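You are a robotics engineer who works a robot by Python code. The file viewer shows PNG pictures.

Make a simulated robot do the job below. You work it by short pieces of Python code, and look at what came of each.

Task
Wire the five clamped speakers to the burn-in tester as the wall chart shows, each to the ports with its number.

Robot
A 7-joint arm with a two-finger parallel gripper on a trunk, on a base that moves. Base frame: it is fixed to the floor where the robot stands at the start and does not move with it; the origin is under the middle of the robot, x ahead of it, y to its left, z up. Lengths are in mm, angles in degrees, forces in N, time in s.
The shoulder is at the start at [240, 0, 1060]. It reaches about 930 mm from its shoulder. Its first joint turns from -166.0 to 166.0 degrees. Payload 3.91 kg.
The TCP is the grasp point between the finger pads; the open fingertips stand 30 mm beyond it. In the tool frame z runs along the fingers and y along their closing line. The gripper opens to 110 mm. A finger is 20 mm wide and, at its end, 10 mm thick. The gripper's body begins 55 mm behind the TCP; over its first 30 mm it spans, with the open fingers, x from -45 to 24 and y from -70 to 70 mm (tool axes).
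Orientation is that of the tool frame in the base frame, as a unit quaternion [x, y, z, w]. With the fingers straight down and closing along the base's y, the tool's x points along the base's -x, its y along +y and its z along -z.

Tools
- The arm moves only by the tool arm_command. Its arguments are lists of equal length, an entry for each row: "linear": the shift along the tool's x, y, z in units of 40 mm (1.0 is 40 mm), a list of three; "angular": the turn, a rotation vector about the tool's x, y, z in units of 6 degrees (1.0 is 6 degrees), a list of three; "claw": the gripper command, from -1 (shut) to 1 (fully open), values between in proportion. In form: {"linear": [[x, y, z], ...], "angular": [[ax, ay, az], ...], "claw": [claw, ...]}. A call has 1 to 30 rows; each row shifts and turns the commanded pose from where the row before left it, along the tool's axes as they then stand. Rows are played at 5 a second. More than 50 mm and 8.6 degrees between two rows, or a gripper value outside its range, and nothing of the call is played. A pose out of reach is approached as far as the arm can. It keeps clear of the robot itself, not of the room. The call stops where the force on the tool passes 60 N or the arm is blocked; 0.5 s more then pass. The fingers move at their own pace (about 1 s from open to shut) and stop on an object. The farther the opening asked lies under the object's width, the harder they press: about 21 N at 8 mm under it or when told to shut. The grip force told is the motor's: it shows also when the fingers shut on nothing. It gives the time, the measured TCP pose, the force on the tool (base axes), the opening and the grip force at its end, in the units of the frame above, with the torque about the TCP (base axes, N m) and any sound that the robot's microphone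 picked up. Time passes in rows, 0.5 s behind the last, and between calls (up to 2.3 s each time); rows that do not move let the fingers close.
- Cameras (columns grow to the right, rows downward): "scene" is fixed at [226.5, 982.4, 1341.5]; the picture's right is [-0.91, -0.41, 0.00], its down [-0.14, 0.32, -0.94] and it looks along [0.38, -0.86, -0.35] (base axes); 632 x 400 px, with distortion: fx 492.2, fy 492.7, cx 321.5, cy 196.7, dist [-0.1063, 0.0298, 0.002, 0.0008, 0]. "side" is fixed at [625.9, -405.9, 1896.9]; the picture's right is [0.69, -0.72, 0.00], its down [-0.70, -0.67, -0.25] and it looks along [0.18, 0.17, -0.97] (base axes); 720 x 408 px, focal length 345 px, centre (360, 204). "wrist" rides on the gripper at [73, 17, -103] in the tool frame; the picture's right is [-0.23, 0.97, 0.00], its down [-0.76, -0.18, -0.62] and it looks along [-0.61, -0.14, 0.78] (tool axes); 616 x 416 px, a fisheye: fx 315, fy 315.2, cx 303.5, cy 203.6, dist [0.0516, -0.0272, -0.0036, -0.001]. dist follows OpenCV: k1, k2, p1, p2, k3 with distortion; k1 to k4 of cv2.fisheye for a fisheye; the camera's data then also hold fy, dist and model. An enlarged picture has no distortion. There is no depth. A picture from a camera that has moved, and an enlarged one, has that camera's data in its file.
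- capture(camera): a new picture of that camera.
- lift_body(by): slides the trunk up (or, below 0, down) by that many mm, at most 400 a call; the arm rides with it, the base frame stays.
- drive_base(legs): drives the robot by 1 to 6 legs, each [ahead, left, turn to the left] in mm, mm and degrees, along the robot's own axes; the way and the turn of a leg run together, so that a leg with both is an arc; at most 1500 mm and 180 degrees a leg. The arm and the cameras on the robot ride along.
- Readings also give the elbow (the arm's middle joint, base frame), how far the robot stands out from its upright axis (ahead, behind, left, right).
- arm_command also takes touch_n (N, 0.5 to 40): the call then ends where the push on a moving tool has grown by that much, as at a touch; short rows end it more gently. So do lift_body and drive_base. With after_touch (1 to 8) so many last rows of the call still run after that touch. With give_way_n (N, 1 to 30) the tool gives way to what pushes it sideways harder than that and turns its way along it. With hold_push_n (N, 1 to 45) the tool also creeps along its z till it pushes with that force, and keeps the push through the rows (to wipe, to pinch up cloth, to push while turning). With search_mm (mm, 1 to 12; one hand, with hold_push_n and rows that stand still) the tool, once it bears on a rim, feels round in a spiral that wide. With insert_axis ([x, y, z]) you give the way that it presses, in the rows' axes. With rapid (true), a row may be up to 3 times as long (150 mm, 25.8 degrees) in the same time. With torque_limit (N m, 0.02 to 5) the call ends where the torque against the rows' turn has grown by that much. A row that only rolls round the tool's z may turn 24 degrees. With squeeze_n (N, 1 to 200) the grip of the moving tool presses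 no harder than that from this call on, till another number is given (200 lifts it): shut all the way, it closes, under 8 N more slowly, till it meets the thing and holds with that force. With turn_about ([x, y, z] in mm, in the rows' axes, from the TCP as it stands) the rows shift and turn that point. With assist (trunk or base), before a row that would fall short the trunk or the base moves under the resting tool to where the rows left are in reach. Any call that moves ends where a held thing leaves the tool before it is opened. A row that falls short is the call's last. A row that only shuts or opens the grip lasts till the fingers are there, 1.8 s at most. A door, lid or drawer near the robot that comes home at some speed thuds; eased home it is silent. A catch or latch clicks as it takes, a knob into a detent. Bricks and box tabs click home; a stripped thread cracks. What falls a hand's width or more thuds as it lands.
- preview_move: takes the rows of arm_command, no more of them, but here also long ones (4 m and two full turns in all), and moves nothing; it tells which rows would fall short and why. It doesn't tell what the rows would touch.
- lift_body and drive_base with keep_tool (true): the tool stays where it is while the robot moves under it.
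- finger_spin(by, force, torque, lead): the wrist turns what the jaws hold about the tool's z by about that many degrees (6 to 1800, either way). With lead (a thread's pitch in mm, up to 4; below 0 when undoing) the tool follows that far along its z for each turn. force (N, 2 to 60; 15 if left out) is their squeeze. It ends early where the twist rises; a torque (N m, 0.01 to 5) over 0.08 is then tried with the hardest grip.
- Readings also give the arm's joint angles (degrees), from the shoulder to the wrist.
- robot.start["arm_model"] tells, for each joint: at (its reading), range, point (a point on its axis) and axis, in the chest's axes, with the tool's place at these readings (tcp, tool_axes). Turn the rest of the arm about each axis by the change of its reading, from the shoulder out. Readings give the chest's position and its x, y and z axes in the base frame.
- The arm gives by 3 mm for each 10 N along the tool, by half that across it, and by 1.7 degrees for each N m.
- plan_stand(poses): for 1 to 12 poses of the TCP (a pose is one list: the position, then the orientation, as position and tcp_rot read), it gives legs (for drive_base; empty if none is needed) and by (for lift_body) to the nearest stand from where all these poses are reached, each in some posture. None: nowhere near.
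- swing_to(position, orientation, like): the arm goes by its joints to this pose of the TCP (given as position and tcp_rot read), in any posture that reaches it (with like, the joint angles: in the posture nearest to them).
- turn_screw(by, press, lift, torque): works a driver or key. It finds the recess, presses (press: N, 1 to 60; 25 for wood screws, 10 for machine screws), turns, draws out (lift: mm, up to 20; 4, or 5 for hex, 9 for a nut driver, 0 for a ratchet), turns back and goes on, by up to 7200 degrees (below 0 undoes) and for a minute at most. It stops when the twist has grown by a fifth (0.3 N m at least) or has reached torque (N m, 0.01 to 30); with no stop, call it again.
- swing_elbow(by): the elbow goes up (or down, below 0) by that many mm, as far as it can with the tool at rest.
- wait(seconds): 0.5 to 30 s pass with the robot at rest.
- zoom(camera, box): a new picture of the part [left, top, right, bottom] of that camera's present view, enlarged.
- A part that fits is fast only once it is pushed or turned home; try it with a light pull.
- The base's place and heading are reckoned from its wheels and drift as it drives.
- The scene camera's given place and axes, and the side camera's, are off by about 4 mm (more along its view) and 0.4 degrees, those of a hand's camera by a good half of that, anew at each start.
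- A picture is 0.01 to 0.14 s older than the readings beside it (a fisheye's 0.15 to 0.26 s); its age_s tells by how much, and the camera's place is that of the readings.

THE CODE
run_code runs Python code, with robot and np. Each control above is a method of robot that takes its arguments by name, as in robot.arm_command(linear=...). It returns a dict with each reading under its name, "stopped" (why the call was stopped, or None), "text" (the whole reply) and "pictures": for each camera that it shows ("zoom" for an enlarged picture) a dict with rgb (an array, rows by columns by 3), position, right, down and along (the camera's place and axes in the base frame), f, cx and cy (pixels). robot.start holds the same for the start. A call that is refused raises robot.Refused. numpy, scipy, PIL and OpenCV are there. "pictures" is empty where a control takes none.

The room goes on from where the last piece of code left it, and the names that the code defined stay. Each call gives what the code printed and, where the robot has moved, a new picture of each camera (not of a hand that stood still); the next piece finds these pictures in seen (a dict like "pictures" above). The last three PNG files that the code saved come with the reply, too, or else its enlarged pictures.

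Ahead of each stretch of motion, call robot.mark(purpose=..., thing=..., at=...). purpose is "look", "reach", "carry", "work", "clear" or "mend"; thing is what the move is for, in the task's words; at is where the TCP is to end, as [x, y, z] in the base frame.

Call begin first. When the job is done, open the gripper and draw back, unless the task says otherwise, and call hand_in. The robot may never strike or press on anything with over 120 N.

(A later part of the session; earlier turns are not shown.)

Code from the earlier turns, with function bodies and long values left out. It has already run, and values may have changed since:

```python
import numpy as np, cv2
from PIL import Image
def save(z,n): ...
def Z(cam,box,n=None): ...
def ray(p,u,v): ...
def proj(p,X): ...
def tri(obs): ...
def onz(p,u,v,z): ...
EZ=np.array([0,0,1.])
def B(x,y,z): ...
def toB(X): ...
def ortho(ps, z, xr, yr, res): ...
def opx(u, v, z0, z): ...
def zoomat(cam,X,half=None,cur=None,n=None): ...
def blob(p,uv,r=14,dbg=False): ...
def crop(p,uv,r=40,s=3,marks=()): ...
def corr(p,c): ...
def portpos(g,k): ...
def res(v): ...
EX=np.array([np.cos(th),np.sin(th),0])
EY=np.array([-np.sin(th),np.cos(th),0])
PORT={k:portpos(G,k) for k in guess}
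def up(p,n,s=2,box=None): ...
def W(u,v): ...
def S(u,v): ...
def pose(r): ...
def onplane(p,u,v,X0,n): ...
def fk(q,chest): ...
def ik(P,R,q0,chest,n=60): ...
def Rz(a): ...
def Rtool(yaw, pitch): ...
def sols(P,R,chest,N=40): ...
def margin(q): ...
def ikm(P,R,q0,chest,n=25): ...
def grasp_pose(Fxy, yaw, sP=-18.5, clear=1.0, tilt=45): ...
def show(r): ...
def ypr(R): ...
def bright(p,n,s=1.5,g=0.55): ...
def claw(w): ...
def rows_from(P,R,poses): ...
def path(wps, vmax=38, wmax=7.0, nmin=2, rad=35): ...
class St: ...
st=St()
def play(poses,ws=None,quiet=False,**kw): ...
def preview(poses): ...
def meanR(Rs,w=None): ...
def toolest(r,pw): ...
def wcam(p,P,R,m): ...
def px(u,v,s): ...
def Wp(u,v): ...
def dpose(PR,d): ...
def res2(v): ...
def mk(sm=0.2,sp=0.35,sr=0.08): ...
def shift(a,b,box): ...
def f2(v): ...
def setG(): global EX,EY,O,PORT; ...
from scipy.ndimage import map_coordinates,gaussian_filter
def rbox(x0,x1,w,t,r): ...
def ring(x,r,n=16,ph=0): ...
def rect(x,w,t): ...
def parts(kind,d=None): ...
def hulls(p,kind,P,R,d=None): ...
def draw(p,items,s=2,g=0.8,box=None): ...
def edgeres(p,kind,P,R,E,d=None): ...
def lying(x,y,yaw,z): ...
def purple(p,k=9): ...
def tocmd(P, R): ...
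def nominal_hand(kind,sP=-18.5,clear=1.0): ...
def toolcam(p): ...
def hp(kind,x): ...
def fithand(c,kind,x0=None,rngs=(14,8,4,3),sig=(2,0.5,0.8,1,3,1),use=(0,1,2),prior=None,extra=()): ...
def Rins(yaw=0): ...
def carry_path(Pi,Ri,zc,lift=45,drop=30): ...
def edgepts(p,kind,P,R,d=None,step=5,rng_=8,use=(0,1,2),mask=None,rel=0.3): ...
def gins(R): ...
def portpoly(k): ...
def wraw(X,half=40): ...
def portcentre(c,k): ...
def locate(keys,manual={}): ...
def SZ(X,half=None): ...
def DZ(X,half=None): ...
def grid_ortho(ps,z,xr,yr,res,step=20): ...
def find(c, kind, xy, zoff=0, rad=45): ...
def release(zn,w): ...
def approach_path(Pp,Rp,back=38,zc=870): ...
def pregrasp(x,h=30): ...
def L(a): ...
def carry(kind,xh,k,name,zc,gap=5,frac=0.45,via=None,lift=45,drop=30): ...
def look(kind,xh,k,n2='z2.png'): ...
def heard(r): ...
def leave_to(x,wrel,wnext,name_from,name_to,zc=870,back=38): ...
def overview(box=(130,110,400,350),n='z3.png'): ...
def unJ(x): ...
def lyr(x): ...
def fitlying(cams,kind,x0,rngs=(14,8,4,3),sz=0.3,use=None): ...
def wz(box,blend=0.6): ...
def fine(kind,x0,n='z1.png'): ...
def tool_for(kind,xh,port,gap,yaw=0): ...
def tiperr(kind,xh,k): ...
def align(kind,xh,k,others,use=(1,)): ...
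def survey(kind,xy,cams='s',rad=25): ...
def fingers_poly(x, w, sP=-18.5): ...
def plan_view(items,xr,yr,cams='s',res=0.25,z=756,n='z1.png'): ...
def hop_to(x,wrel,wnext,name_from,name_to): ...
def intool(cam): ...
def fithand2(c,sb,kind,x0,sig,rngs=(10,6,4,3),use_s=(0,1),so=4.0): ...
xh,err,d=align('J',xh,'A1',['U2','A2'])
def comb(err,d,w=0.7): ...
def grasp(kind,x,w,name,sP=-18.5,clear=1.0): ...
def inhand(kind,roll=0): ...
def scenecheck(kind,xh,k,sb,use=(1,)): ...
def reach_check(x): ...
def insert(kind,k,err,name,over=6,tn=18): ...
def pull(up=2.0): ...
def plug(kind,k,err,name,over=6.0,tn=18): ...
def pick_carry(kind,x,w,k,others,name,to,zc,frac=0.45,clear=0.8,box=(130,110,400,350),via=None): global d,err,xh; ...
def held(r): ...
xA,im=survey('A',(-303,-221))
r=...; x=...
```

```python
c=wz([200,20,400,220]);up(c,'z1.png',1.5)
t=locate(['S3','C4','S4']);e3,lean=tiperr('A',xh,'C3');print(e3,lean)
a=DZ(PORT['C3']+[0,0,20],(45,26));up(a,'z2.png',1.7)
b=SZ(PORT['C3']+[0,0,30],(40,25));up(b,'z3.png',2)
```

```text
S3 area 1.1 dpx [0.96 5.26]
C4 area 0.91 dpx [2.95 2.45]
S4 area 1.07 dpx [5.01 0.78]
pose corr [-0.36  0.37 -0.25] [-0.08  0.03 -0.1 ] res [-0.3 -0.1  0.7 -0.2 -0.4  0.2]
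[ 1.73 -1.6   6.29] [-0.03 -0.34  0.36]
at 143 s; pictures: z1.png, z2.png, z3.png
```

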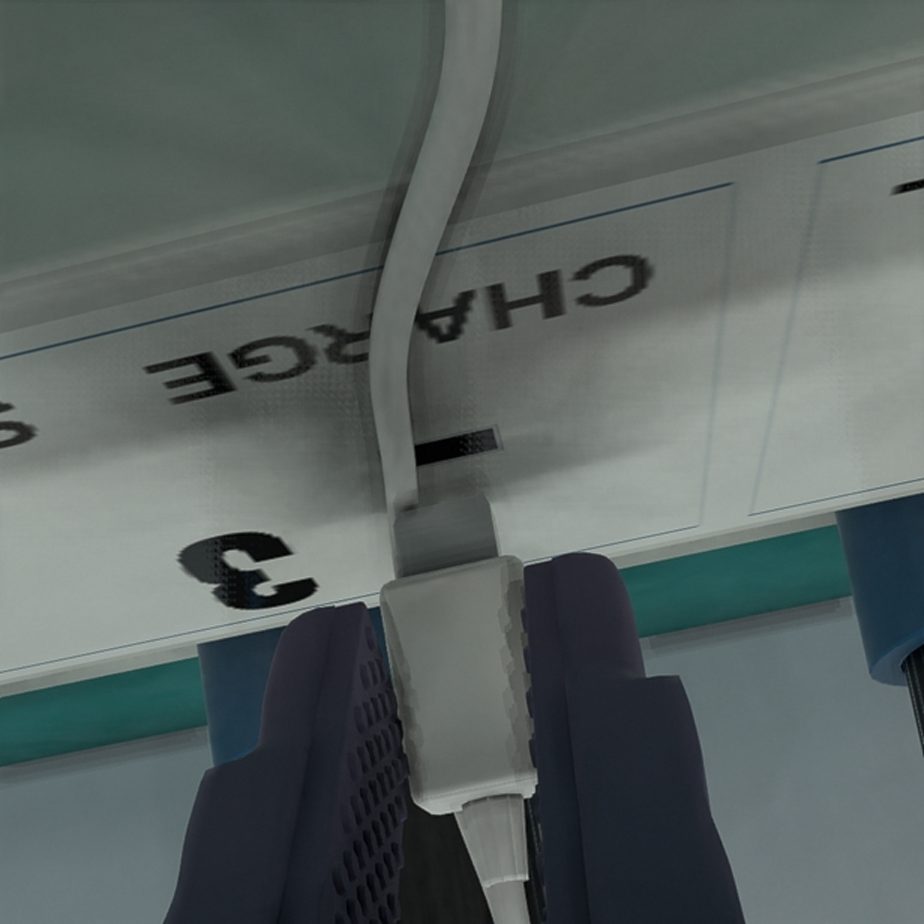

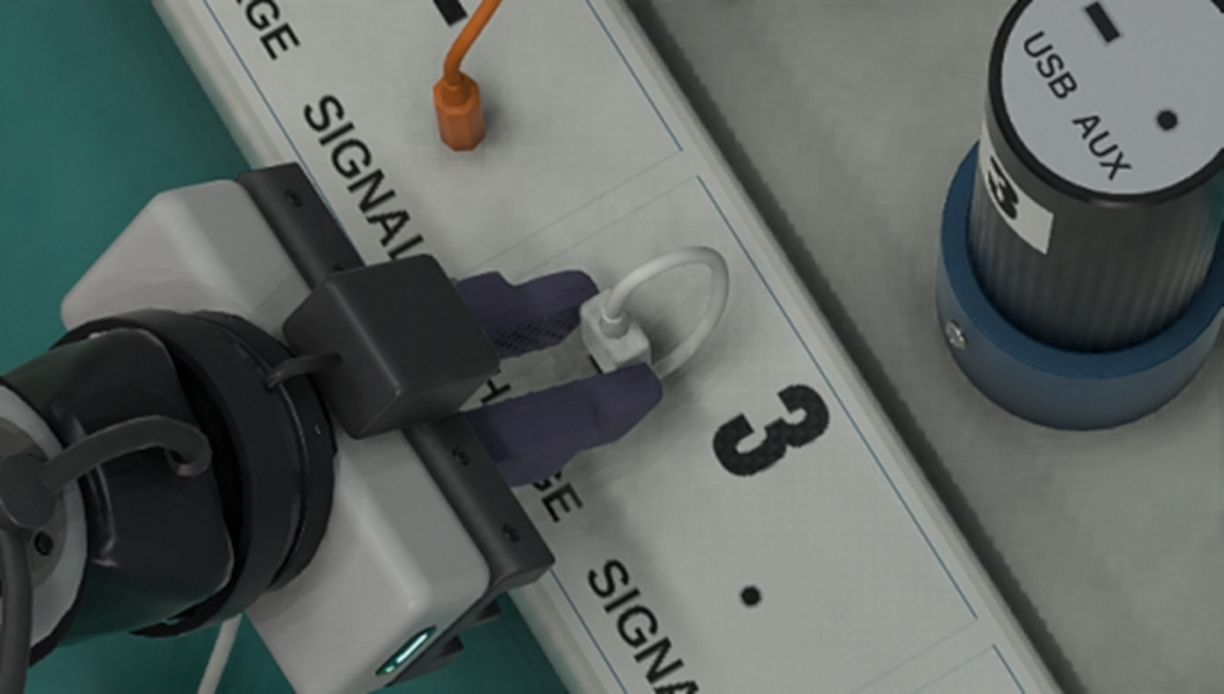

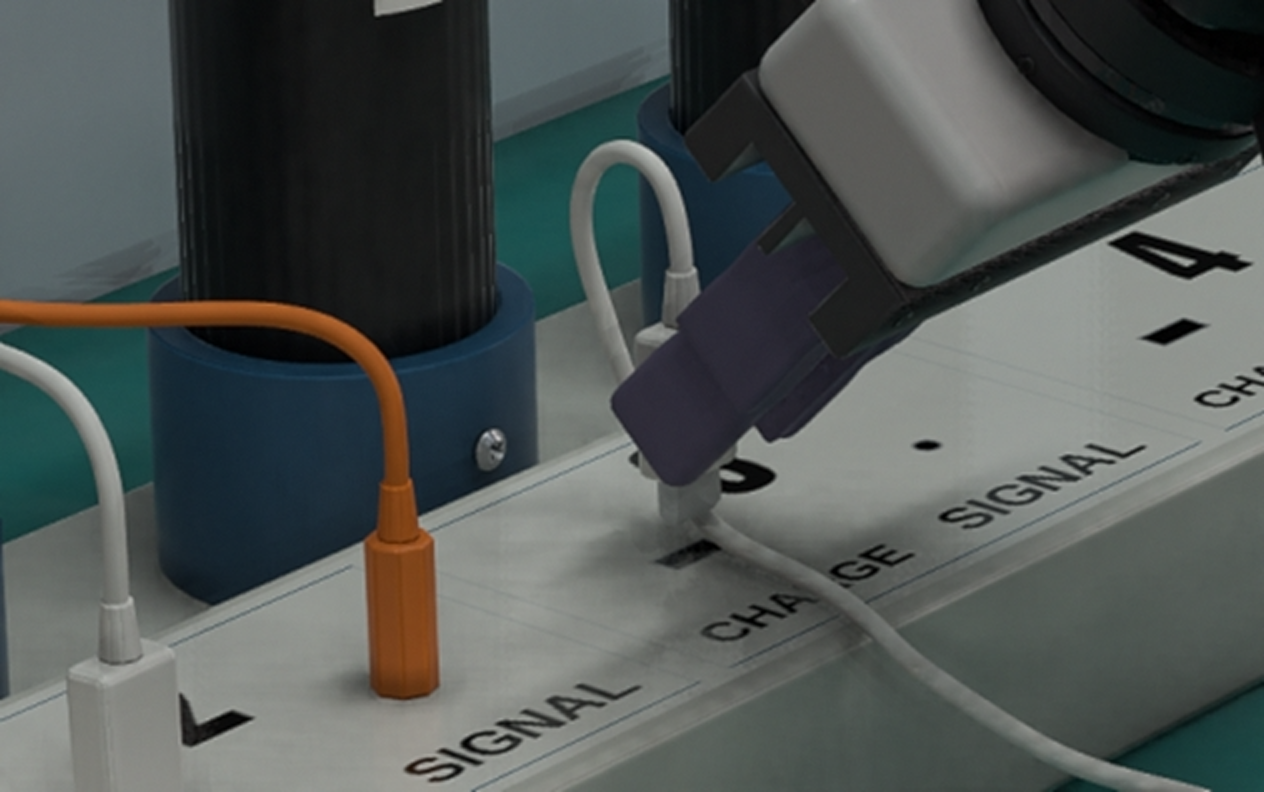

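```python
P00=st.P-e3[0]*EX-e3[1]*EY-e3[2]*EZ   # commanded TCP for tip at the port's mouth
def T(a,b,c_): return (P00+a*EX+b*EY+c_*EZ,st.R)
robot.mark(purpose='mend',thing='white lead 3, its cable off CHARGE 3',at=L(T(0,0,5)[0]))
ps=path([(st.P,st.R),T(0,-14,13),T(0,-46,13),T(0,-46,2.8)],vmax=14,rad=8)
r=play(ps+[ps[-1]]*2,0)
c=wz([200,20,440,220]);up(c,'z1.png',1.5)
b=SZ(PORT['C3']+[0,0,30],(40,25));up(b,'z3.png',2)
```

```text
t 144.5 stop None B [ -25.31 -293.1   843.2 ] yaw/pitch/roll [ 1.51 43.97  0.27] F [-0.4, 0.7, -0.2] w 16.8 20.9 q [  80   90 -102  116   44  -55   67]
  read-cmd [ 1.15 -1.07 -0.07] [0.1  0.07 0.22]
at 145 s; pictures: scene, wrist, side, z1.png, z3.png
```

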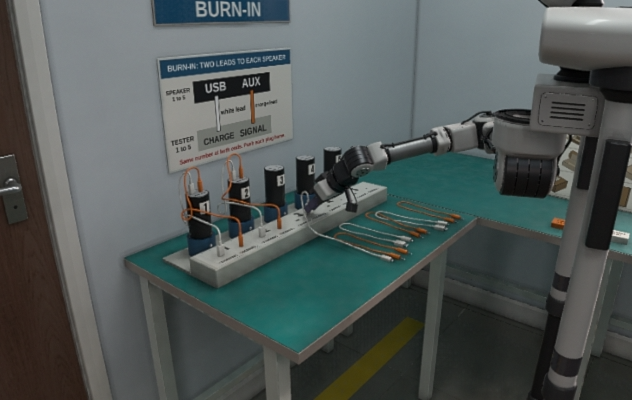

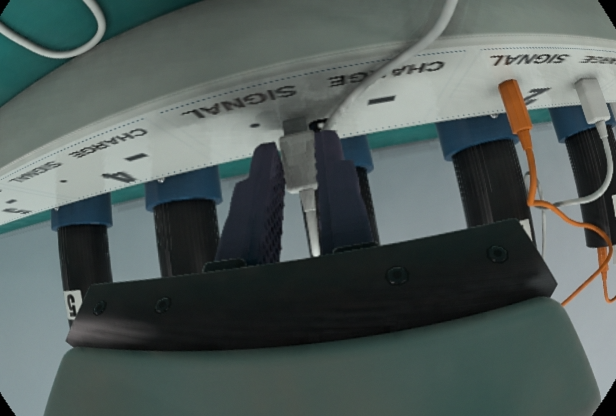

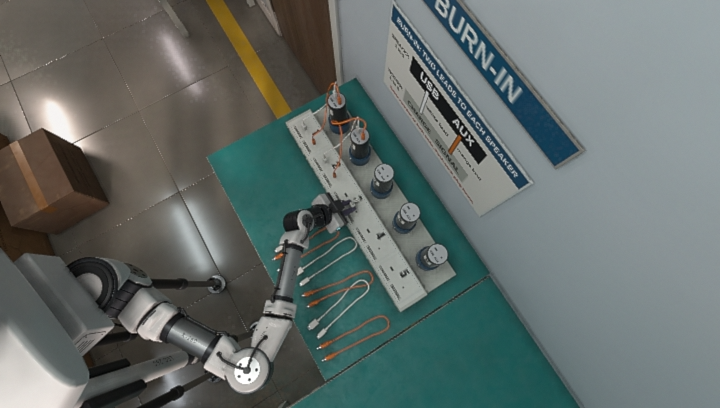

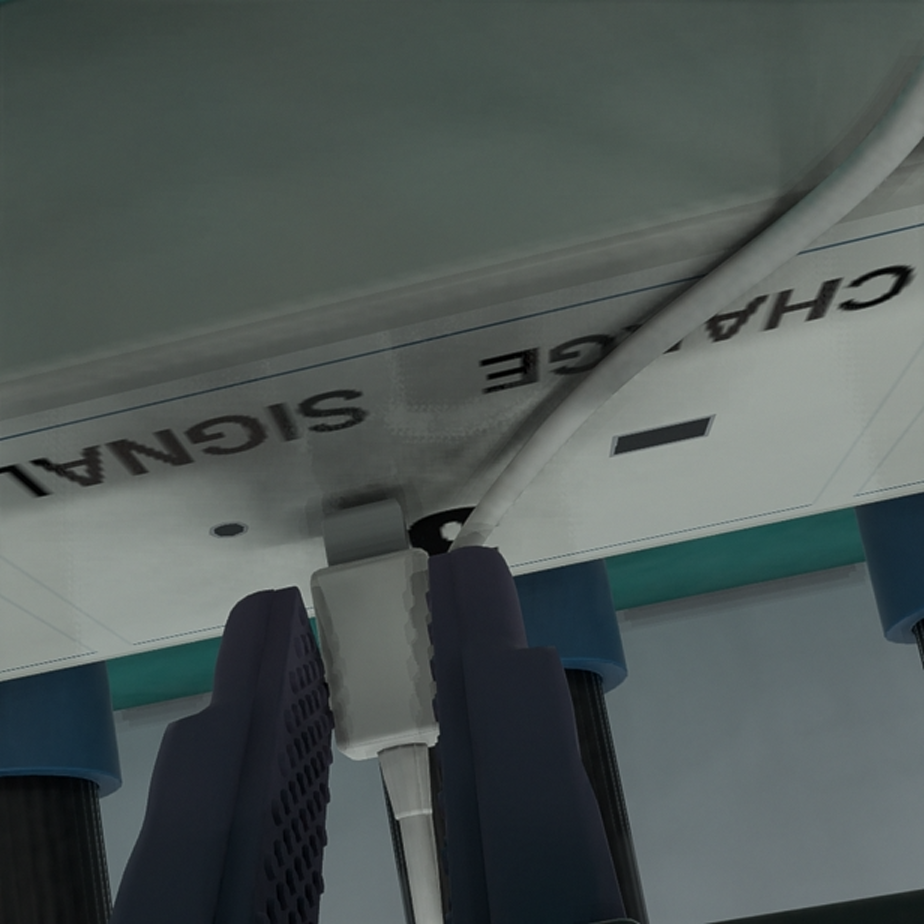

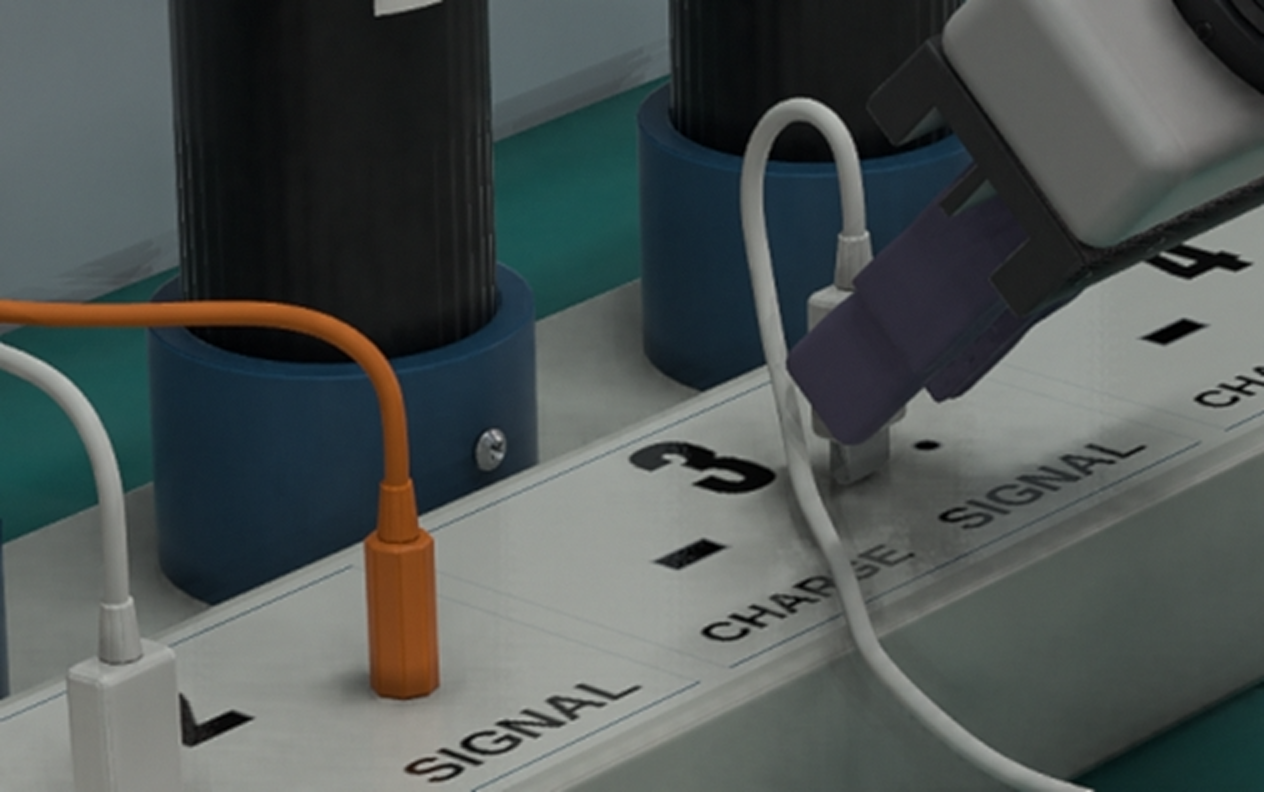

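```python
ps=path([(st.P,st.R),T(0,28,2.8)],vmax=14)
ps+=path([T(0,28,2.8),T(-0.5,0,3.6)],vmax=10)
r=play(ps+[ps[-1]]*3,0)
c=wz([200,20,440,220]);up(c,'z2.png',1.5)
xh,err,d=align('A',xh,'C3',['S3','C4'])
b=SZ(PORT['C3']+[0,0,30],(40,25));up(b,'z3.png',2)
```

```text
t 147.8 stop None B [ -26.6  -247.74  844.9 ] yaw/pitch/roll [ 1.43 43.97  0.18] F [-0.6, -0.4, -0.2] w 16.8 21.1 q [  74   89 -101  117   42  -60   71]
  read-cmd [ 0.36 -1.71  0.83] [0.04 0.08 0.07]
C3 area 0.88 dpx [-8.72  7.2 ]
S3 area 1.13 dpx [4.14 3.16]
C4 area 0.92 dpx [ 4.45 -0.04]
pose corr [-1.62  0.64  0.36] [-0.02  0.04  0.17] res [ 1.8 -0.2 -2.7  0.   0.9  0.2]
inhand now [-0.36 -0.04 -0.54  1.04  0.78  0.07] 0.36 200
tip err [-3.87  0.71  3.42] lean ex,ey / yaw [-0.24  0.07  0.71]
scene: port px [1.01 1.15] area 0.77 depth shift along wrist ray [1.33] 17
at 148 s; pictures: scene, wrist, side, z2.png, z1.png, z3.png
```

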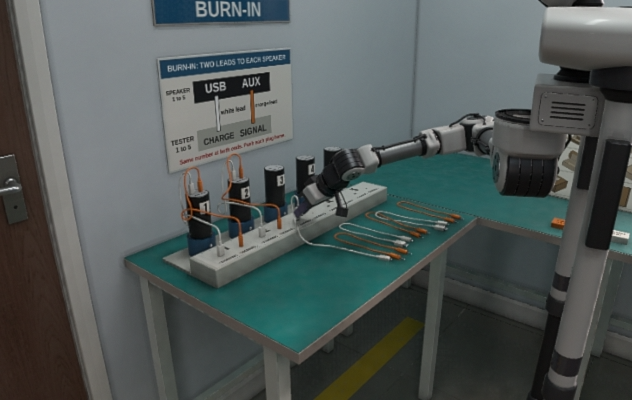

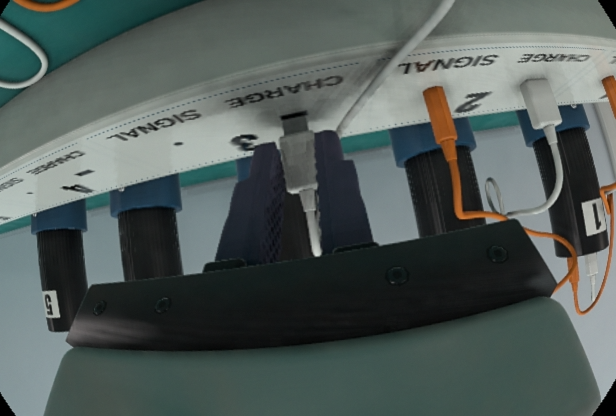

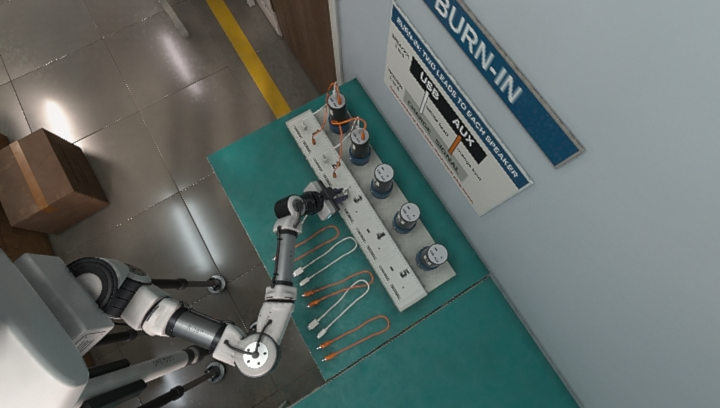

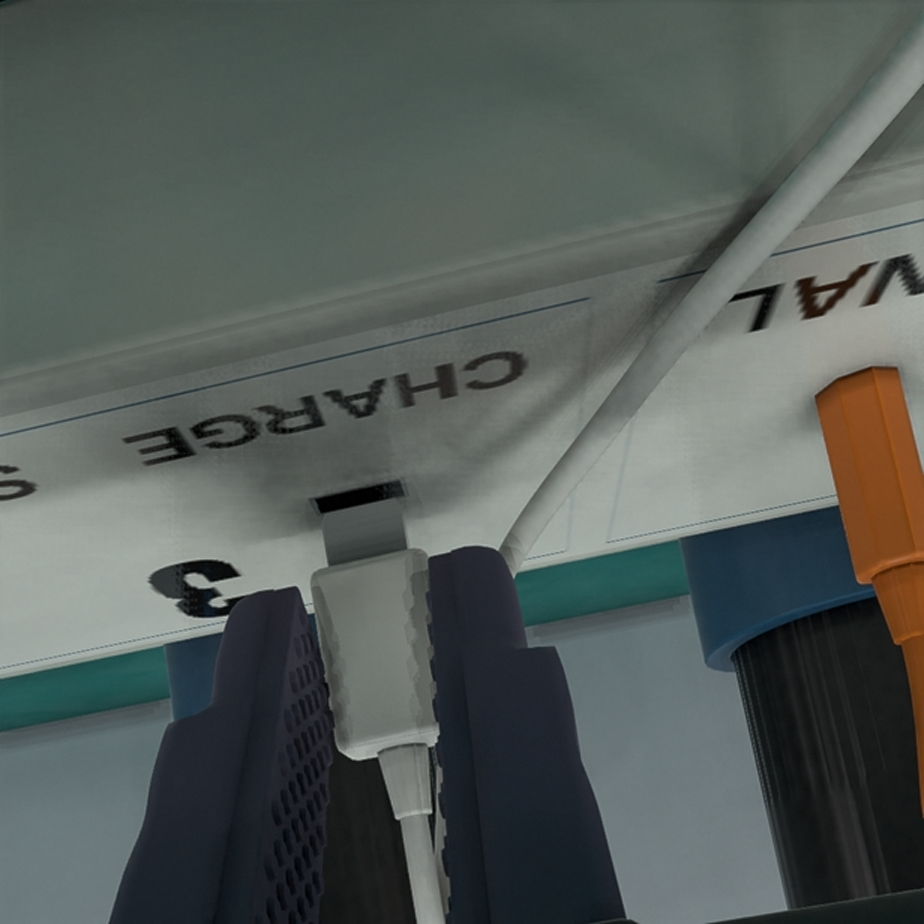

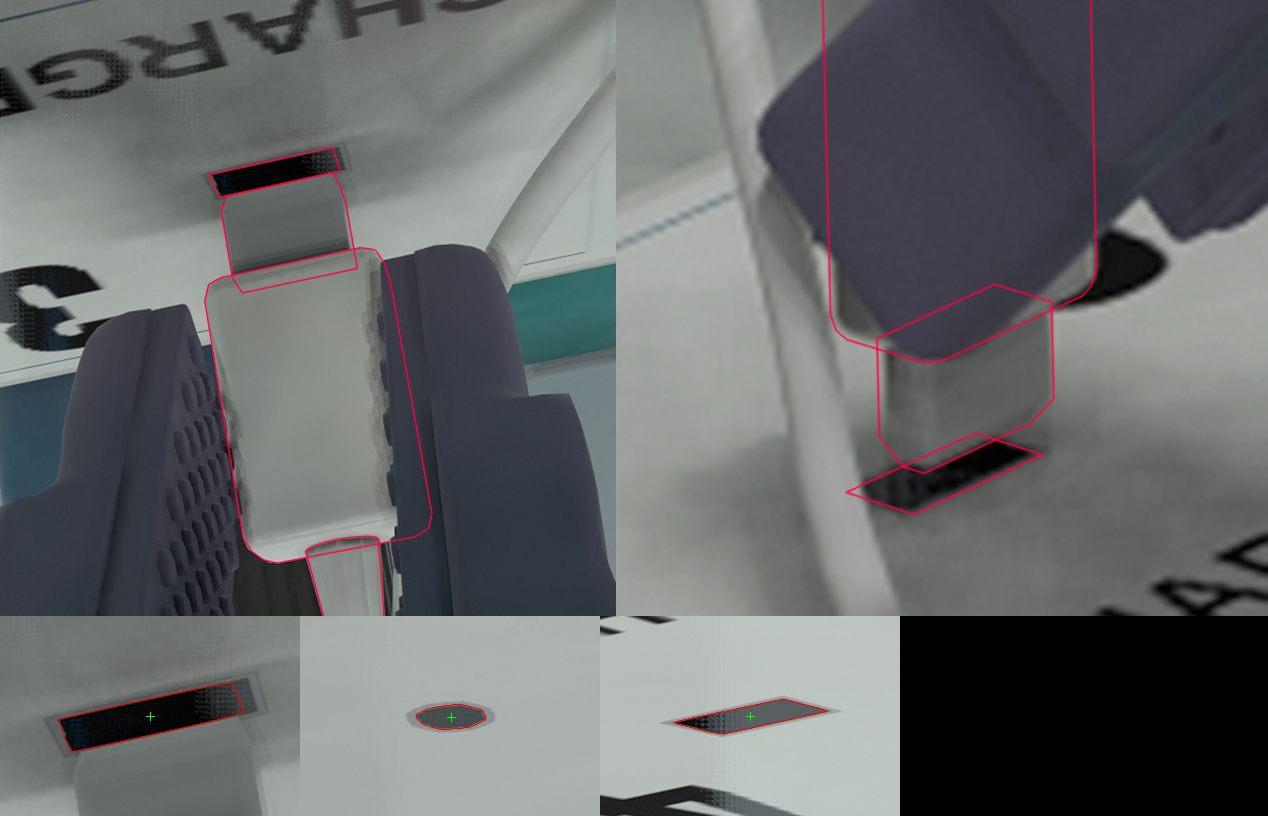

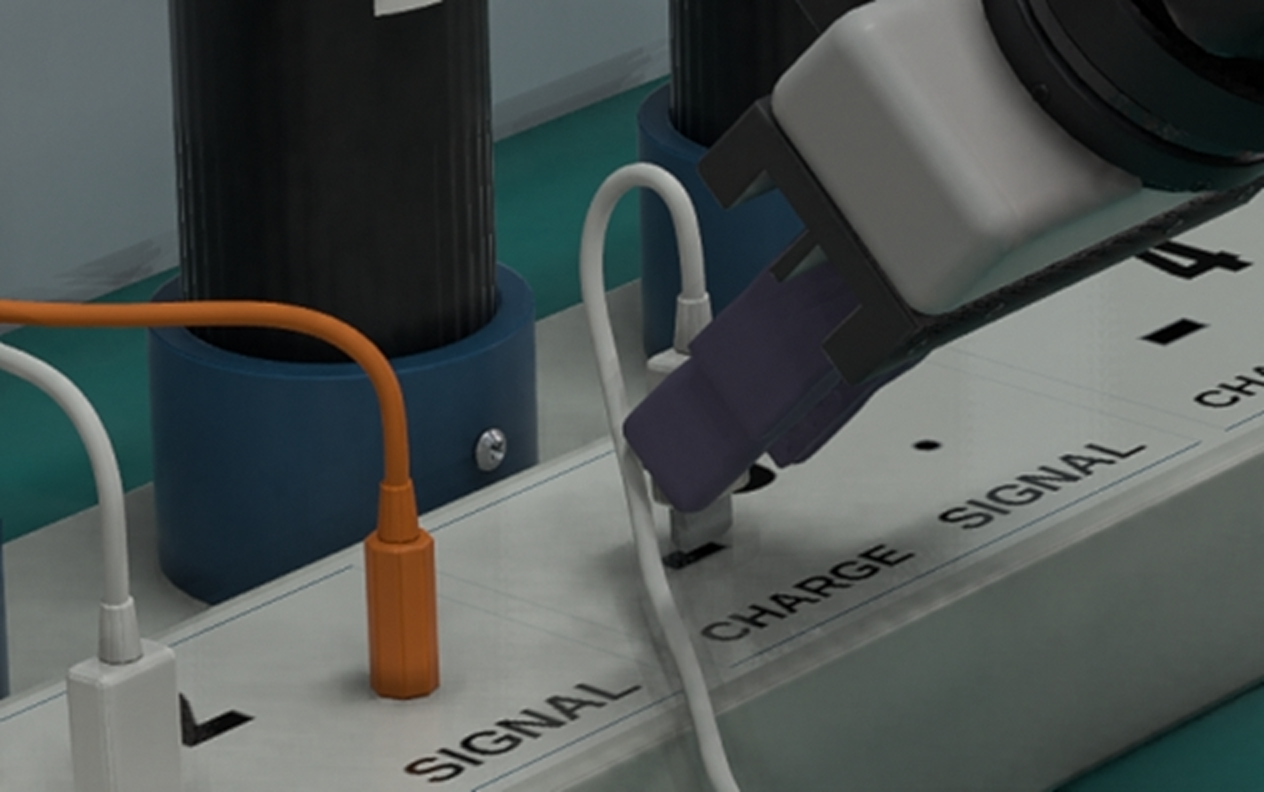

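```python
def portcentre(c,k):
    poly=proj(c,portpoly(k));uv=poly.mean(0);sc=c['f']/np.linalg.norm(PORT[k]-c['position'])
    lo=np.maximum(poly.min(0)-3*sc,0).astype(int);hi=(poly.max(0)+3*sc).astype(int)
    g=gaussian_filter(c['rgb'].astype(float).mean(2),1.0)[lo[1]:hi[1],lo[0]:hi[0]]
    m=np.zeros(g.shape,np.uint8);cv2.fillConvexPoly(m,(poly-lo).astype(np.int32),1)
    md=cv2.dilate(m,np.ones((int(2.5*sc)|1,)*2,np.uint8))>0
    dark=np.percentile(g[md],2);bg=np.percentile(g[md],65);want={'C':0.94,'S':1.08,'U':0.9,'A':1.02}[k[0]];res=[]
    for th in (0.45,0.55,0.65,0.72,0.8):
        n,lab,stt,ce=cv2.connectedComponentsWithStats((g<dark+th*(bg-dark)).astype(np.uint8))
        i=1+np.argmax([((lab==j)&md).sum() for j in range(1,n)])
        h=cv2.convexHull(np.argwhere(lab==i)[:,::-1].astype(np.float32));M=cv2.moments(h)
        ar=M['m00']/cv2.contourArea(poly.astype(np.float32))
        res.append((abs(ar-want)+0.05*(th-0.45),np.array([M['m10']/M['m00'],M['m01']/M['m00']])+lo,ar,h[:,0]+lo))
    return min(res,key=lambda a:a[0])[1:]
xh,err,d=align('A',xh,'C3',['S3','C4','S4'])
```

```text
C3 area 0.96 dpx [-2.75  5.82]
S3 area 1.13 dpx [4.13 3.17]
C4 area 0.92 dpx [ 4.37 -0.03]
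S4 area 1.06 dpx [ 6.06 -1.31]
pose corr [-0.79  0.37 -0.01] [-0.1   0.05 -0.02] res [ 0.7 -0.  -1.6 -0.3  1.3  0.1 -0.4  0.2]
inhand now [-0.38 -0.05 -0.5   1.    0.72  0.03] 0.32 207
tip err [-3.09  0.32  3.08] lean ex,ey / yaw [-0.28  0.03  0.56]
scene: port px [1.22 1.02] area 0.97 depth shift along wrist ray [0.91] 17
at 148 s; pictures: z1.png
```

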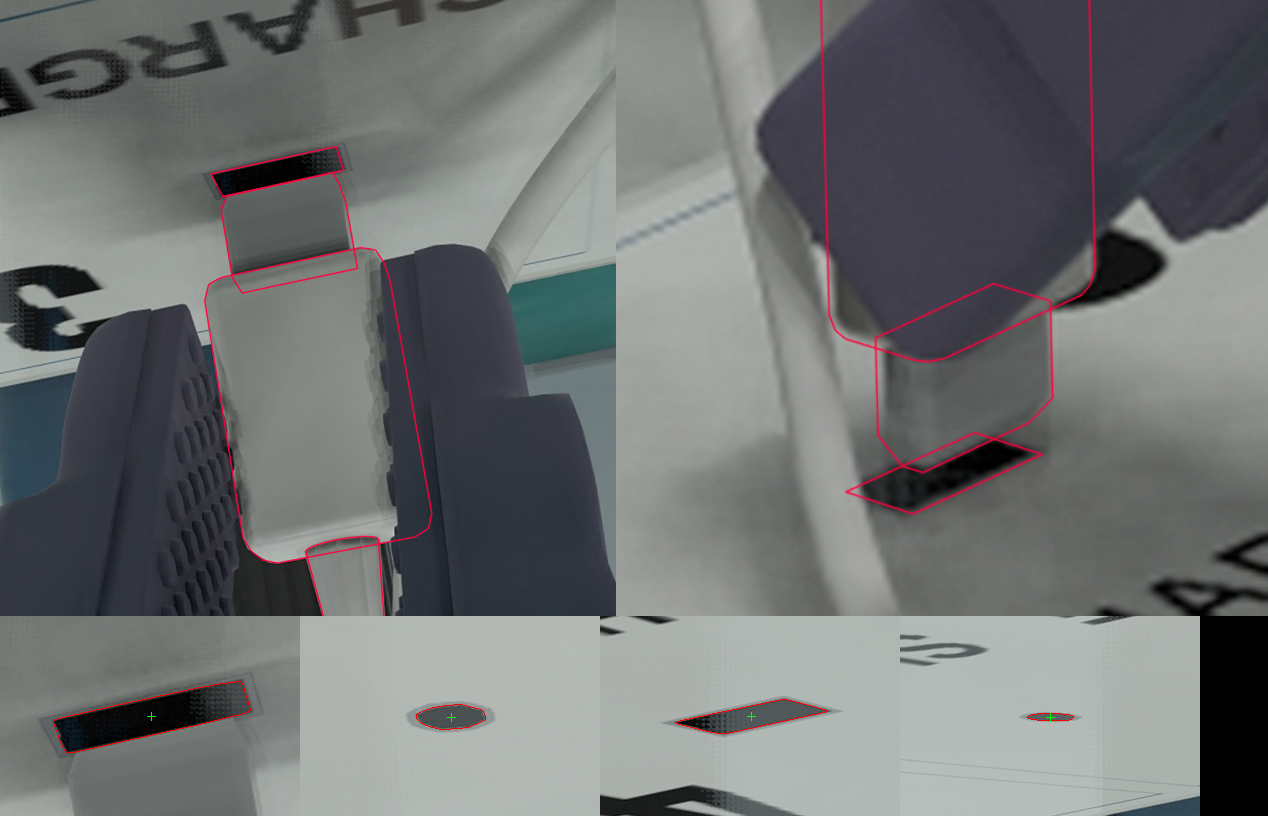

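```python
r=plug('A','C3',comb(err,d,0.45),'white lead 3, USB-A plug into CHARGE 3',over=5.5)
xC,im=survey('C',(-285,-268),rad=40);Image.fromarray(im).save('z3.png')
plan_view(fingers_poly(xC,22),(-340,-40),(-380,-180),res=0.3,z=753)
```

```text
t 149.8 stop None B [ -23.84 -247.63  832.8 ] yaw/pitch/roll [ 1.74 44.46 -0.01] F [-3.1, -1.0, 8.3] w 16.8 20.6 q [  74   88 -102  116   40  -60   72]
  read-cmd [ 0.41 -1.33  6.15] [-0.21 -0.37  0.24]
['heard: snap']
t 150.7 stop None B [ -23.33 -247.6   833.1 ] yaw/pitch/roll [ 1.6  43.83  0.1 ] F [-3.1, -0.6, -1.1] w 16.8 21.2 q [  74   88 -102  116   41  -60   71]
  read-cmd [ 0.92 -1.29 -0.25] [0.01 0.23 0.18]
[] mean [-2.38, -0.84, -1.54]
C at [-282.66 -280.26   13.91  754.5    13.07] 0.47 87
at 151 s; pictures: scene, wrist, side, z2.png, z3.png, z1.png
```

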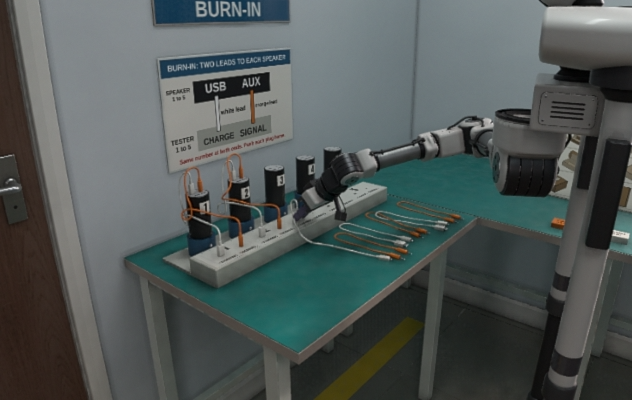

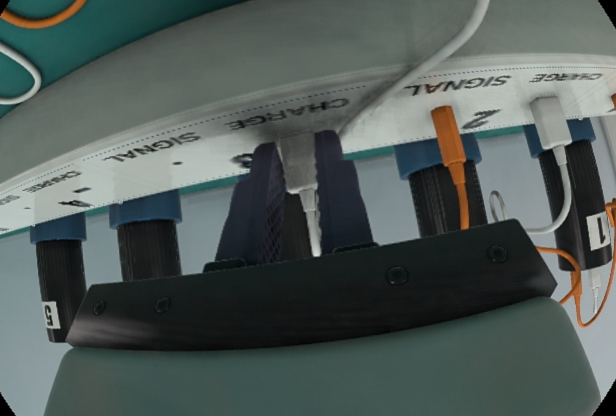

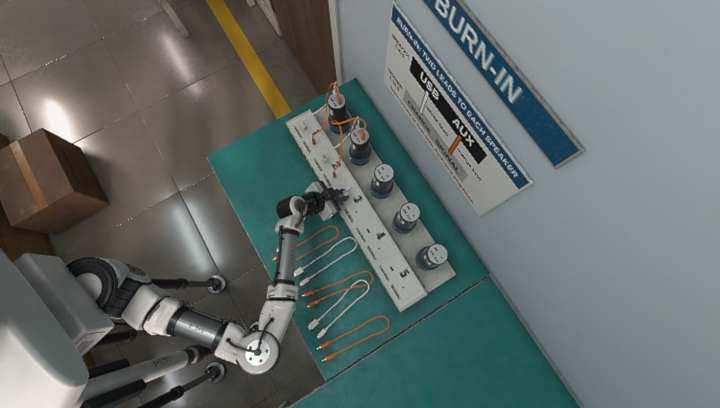

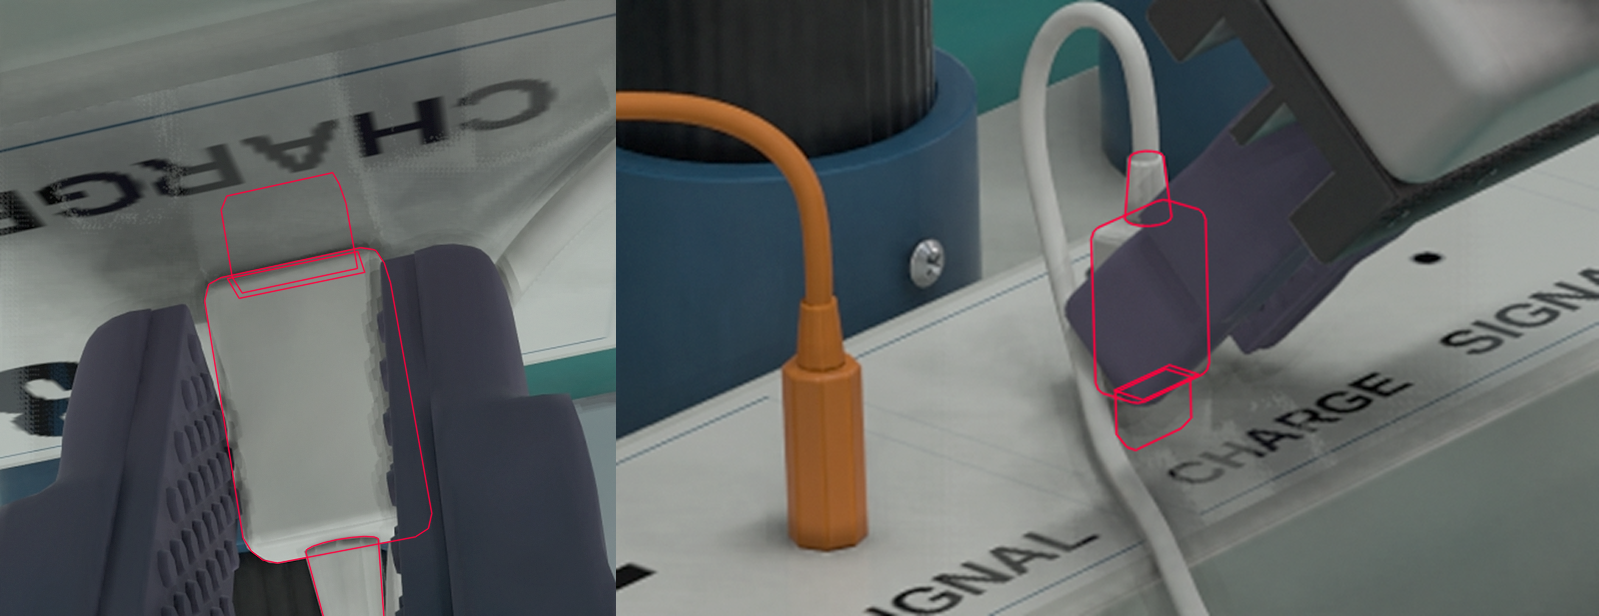

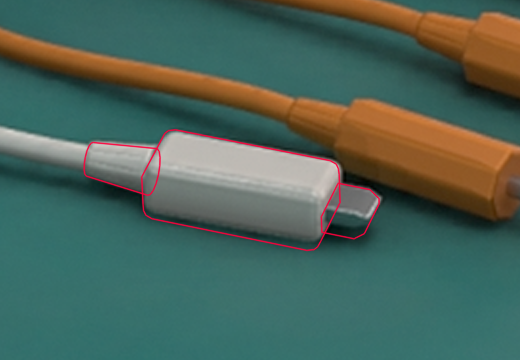

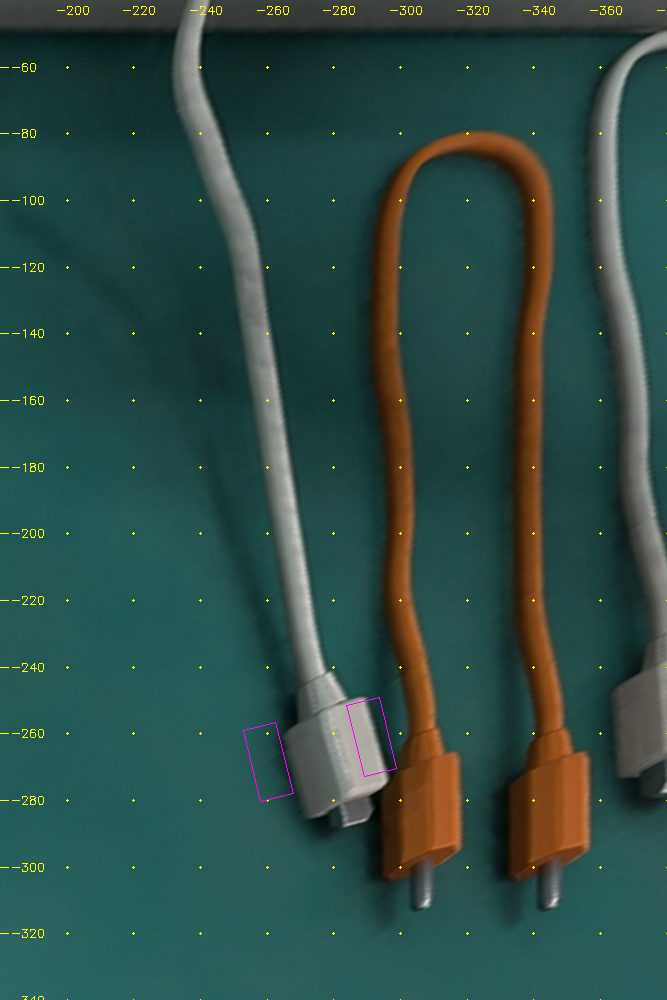

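```python
def pull(up=2.0):
    b=st.P.copy();ps=[(np.r_[b[:2],z],st.R) for z in ((b[2]+st.zh+up)/2,st.zh+up,st.zh+up,st.zh+up)]
    r=play(ps,0);print(heard(r),'mean',r.get('mean force'))
    if r['mean force'][2]>-2.0:
        r=play([(st.P+[0,0,1.3],st.R)]*3,0);print(heard(r),'mean',r.get('mean force'))
    return r
r=play([(st.P+[0,0,1.3],st.R)]*3,0);print(r.get('mean force'),heard(r))
if held(r):
    r=leave_to(xC,24,20,'white lead 3, USB-A plug','white lead 3, USB-C plug',zc=870)
    if r:
        x=fine('C',xC);xJ,im=survey('J',(-288,-302),rad=18)
        c=wz([200,100,380,260])
        Image.fromarray(draw(c,[('C',*lyr(x)),('J',*lyr(xJ))]+fingers_poly(x,20),2,box=(50,50,616,560))).save('z2.png');up(SZ(B(-265,-278,755),(26,17)),'z3.png',2)
```

```text
t 151.4 stop None B [ -22.1  -247.17  833.2 ] yaw/pitch/roll [ 1.49 43.47  0.1 ] F [-1.4, -0.3, -8.6] w 16.8 20.8 q [  74   88 -102  116   42  -60   71]
  read-cmd [ 2.15 -0.87 -1.45] [0.09 0.58 0.07]
[-0.55, -0.02, -6.18] []
released 23.8 [0.3, 0.4, 0.6] []
t 156.2 stop None B [-252.21 -272.61  808.8 ] yaw/pitch/roll [ 13.98 -44.77  -0.07] F [-0.3, 0.5, -0.3] w 20.0 0.1 q [  62  100 -114  104  122 -101   36]
  read-cmd [-1.24 -0.2  -0.48] [-0.05 -0.23  0.12]
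[]
fine [-281.46 -281.53   16.07  754.22    1.17] 0.35 229 moved [ 1.2  -1.27  2.16]
J at [-301.29 -301.63    0.29  755.74  -22.63] 0.12 83
at 156 s; pictures: scene, wrist, side, z1.png, z2.png, z3.png
```

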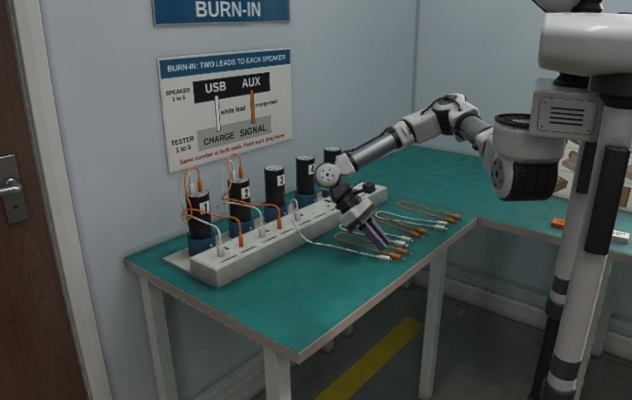

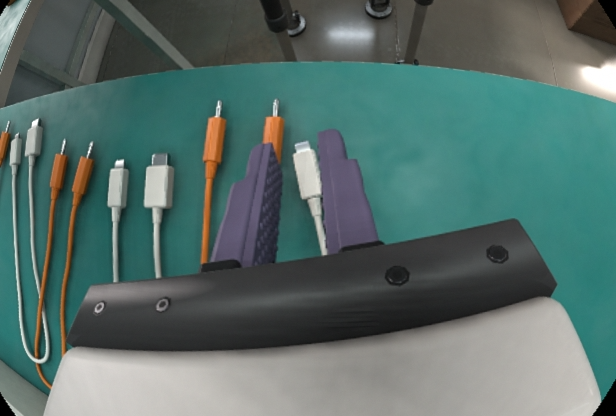

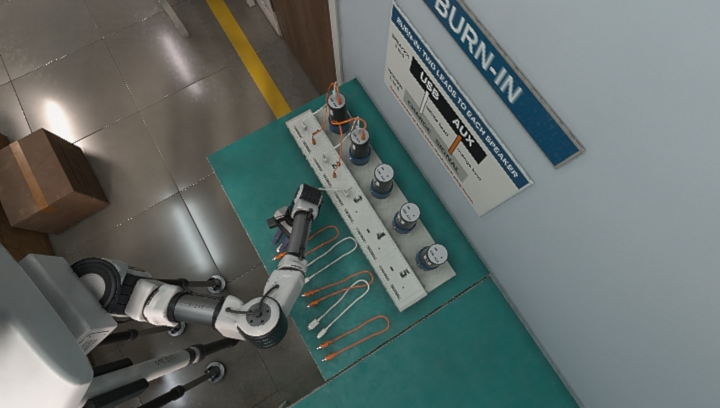

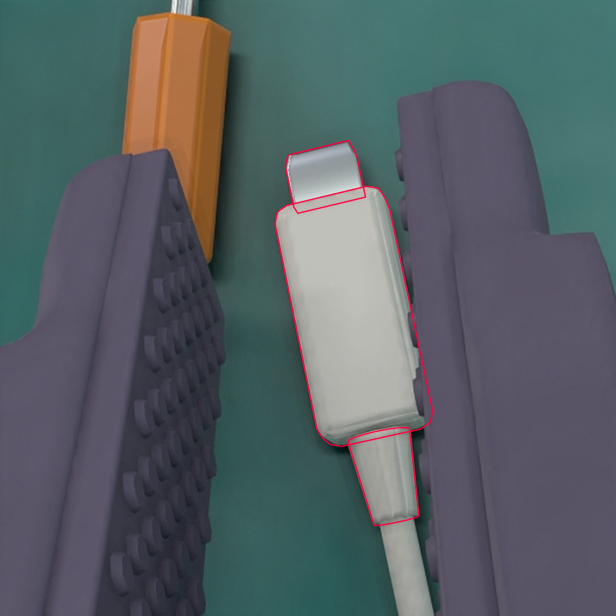

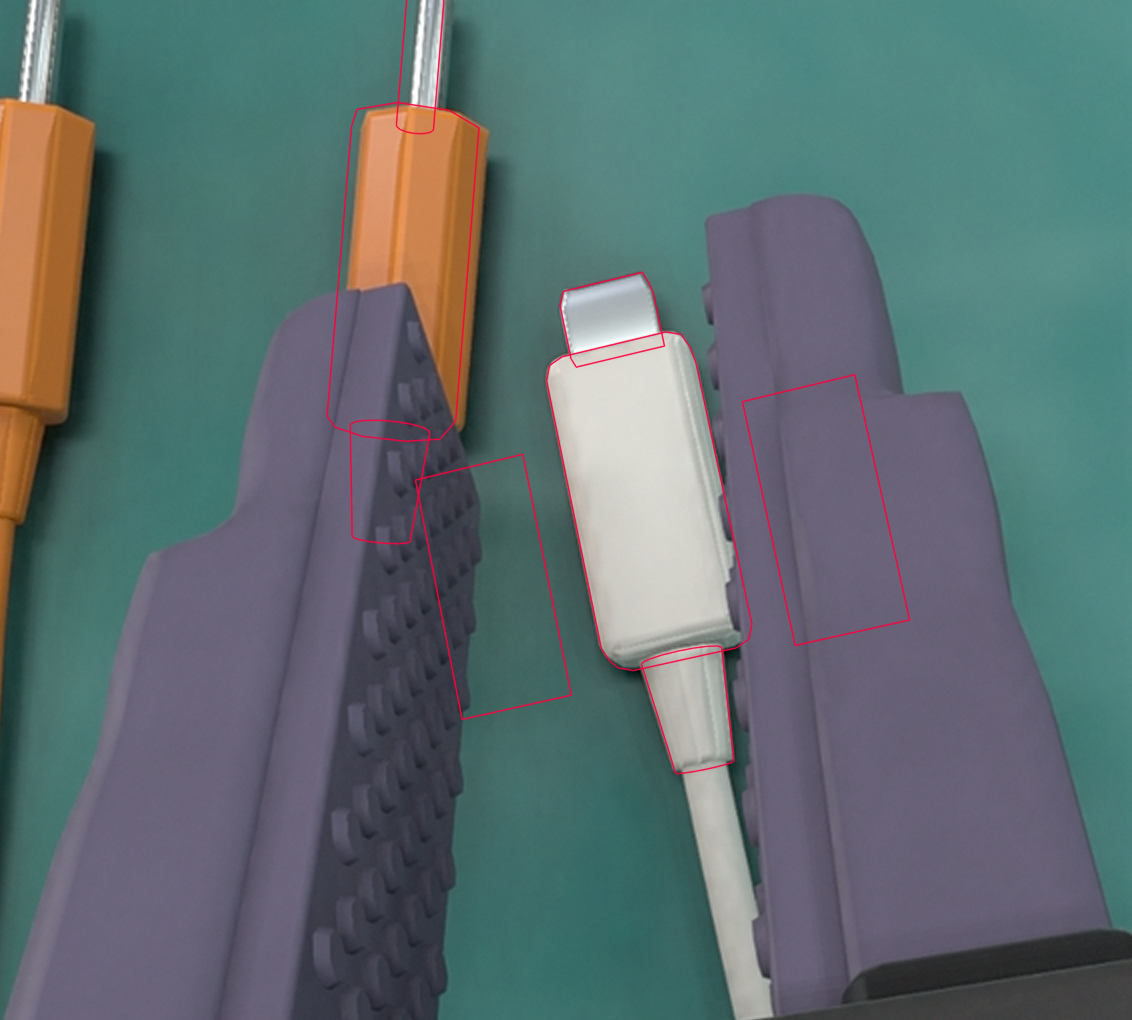

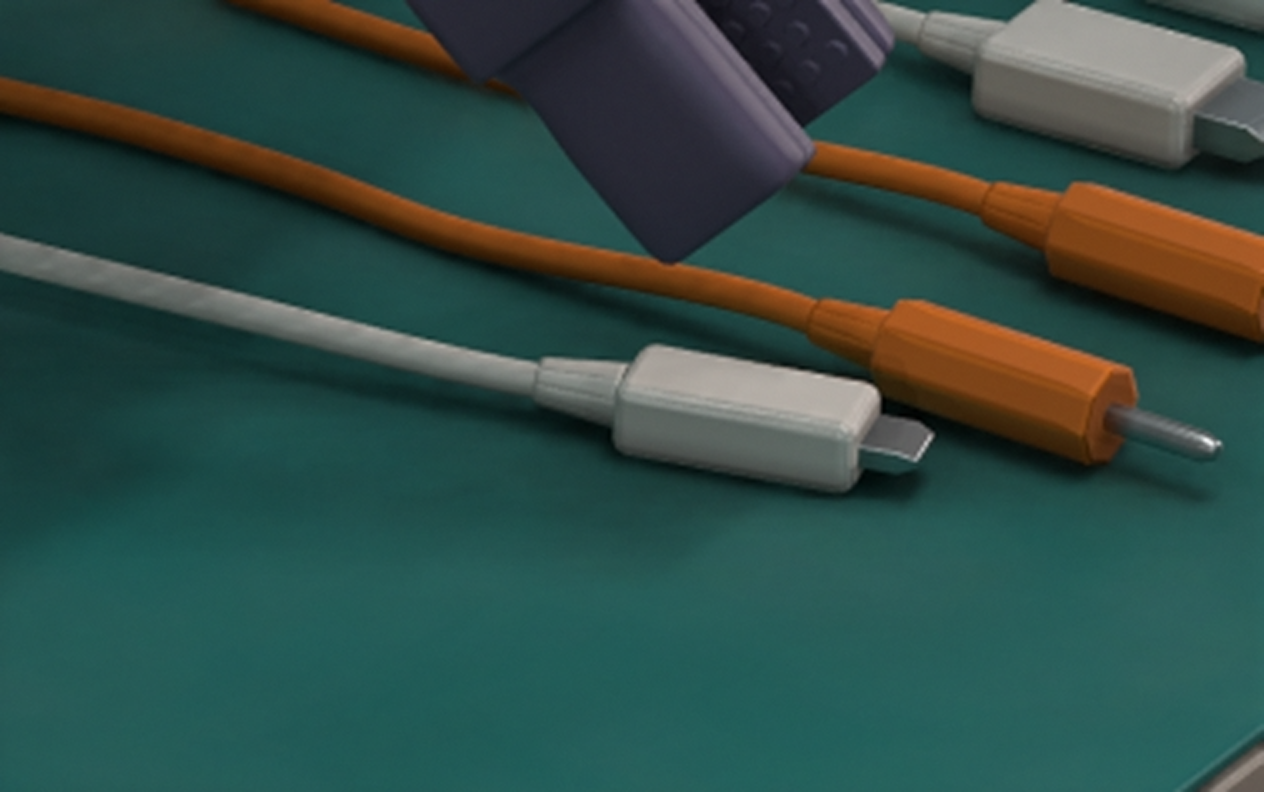

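```python
xg=x.copy();xg[1]+=1.0
pick_carry('C',xg,20,'U3',['A3','U4','A4'],'white lead 3, USB-C plug','speaker 3 USB',972,box=(150,90,400,310),via=-12)
```

```text
move [  1.37   1.08 -29.59]
t 158.9 stop None B [-248.16 -272.27  780.8 ] yaw/pitch/roll [ 15.7  -44.82  -0.1 ] F [-0.4, 0.2, 0.0] w 11.9 21.2 q [  60   97 -116  102  118 -100   35]
  read-cmd [ 1.44 -0.93  1.11] [-0.11 -0.34 -0.08]
inhand [ 2.62  0.18 -1.36  1.55 -0.02 -0.08] 0.29 208 | two cams [ 2.65  0.19 -1.51  1.02 -0.17 -0.11 -1.02 -3.23] 0.35 [202, 70] | plug [-282.33 -281.61  754.01] tool [ 15.76 -44.85  -0.05]
t 163.0 stop None B [  96.37 -267.06  972.4 ] yaw/pitch/roll [ 1.16 45.04 -0.21] F [0.0, 0.4, 0.1] w 11.9 21.0 q [ 64 100 -91  92  66 -57  52]
  read-cmd [ 0.72 -0.33  1.1 ] [-0.11  0.01  0.23]
[]
U3 area 0.91 dpx [9.12 9.94]
A3 area 1.03 dpx [11.23  8.93]
U4 area 0.91 dpx [15.37  2.27]
A4 area 1.01 dpx [14.85  1.53]
pose corr [-1.21 -0.25 -0.24] [-0.09  0.06 -0.07] res [-0.2 -0.   0.3 -0.3 -0.1  0.4 -0.  -0.1]
inhand now [ 2.36  0.06 -0.83  0.84 -0.02 -0.09] 0.53 146
tip err [-0.77 -1.24  6.19] lean ex,ey / yaw [-0.12 -0.21  0.05]
scene: port px [-0.28 -0.13] area 0.88 depth shift along wrist ray [-0.16] 8
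at 163 s; pictures: scene, wrist, side, z2.png, z1.png, z3.png
```

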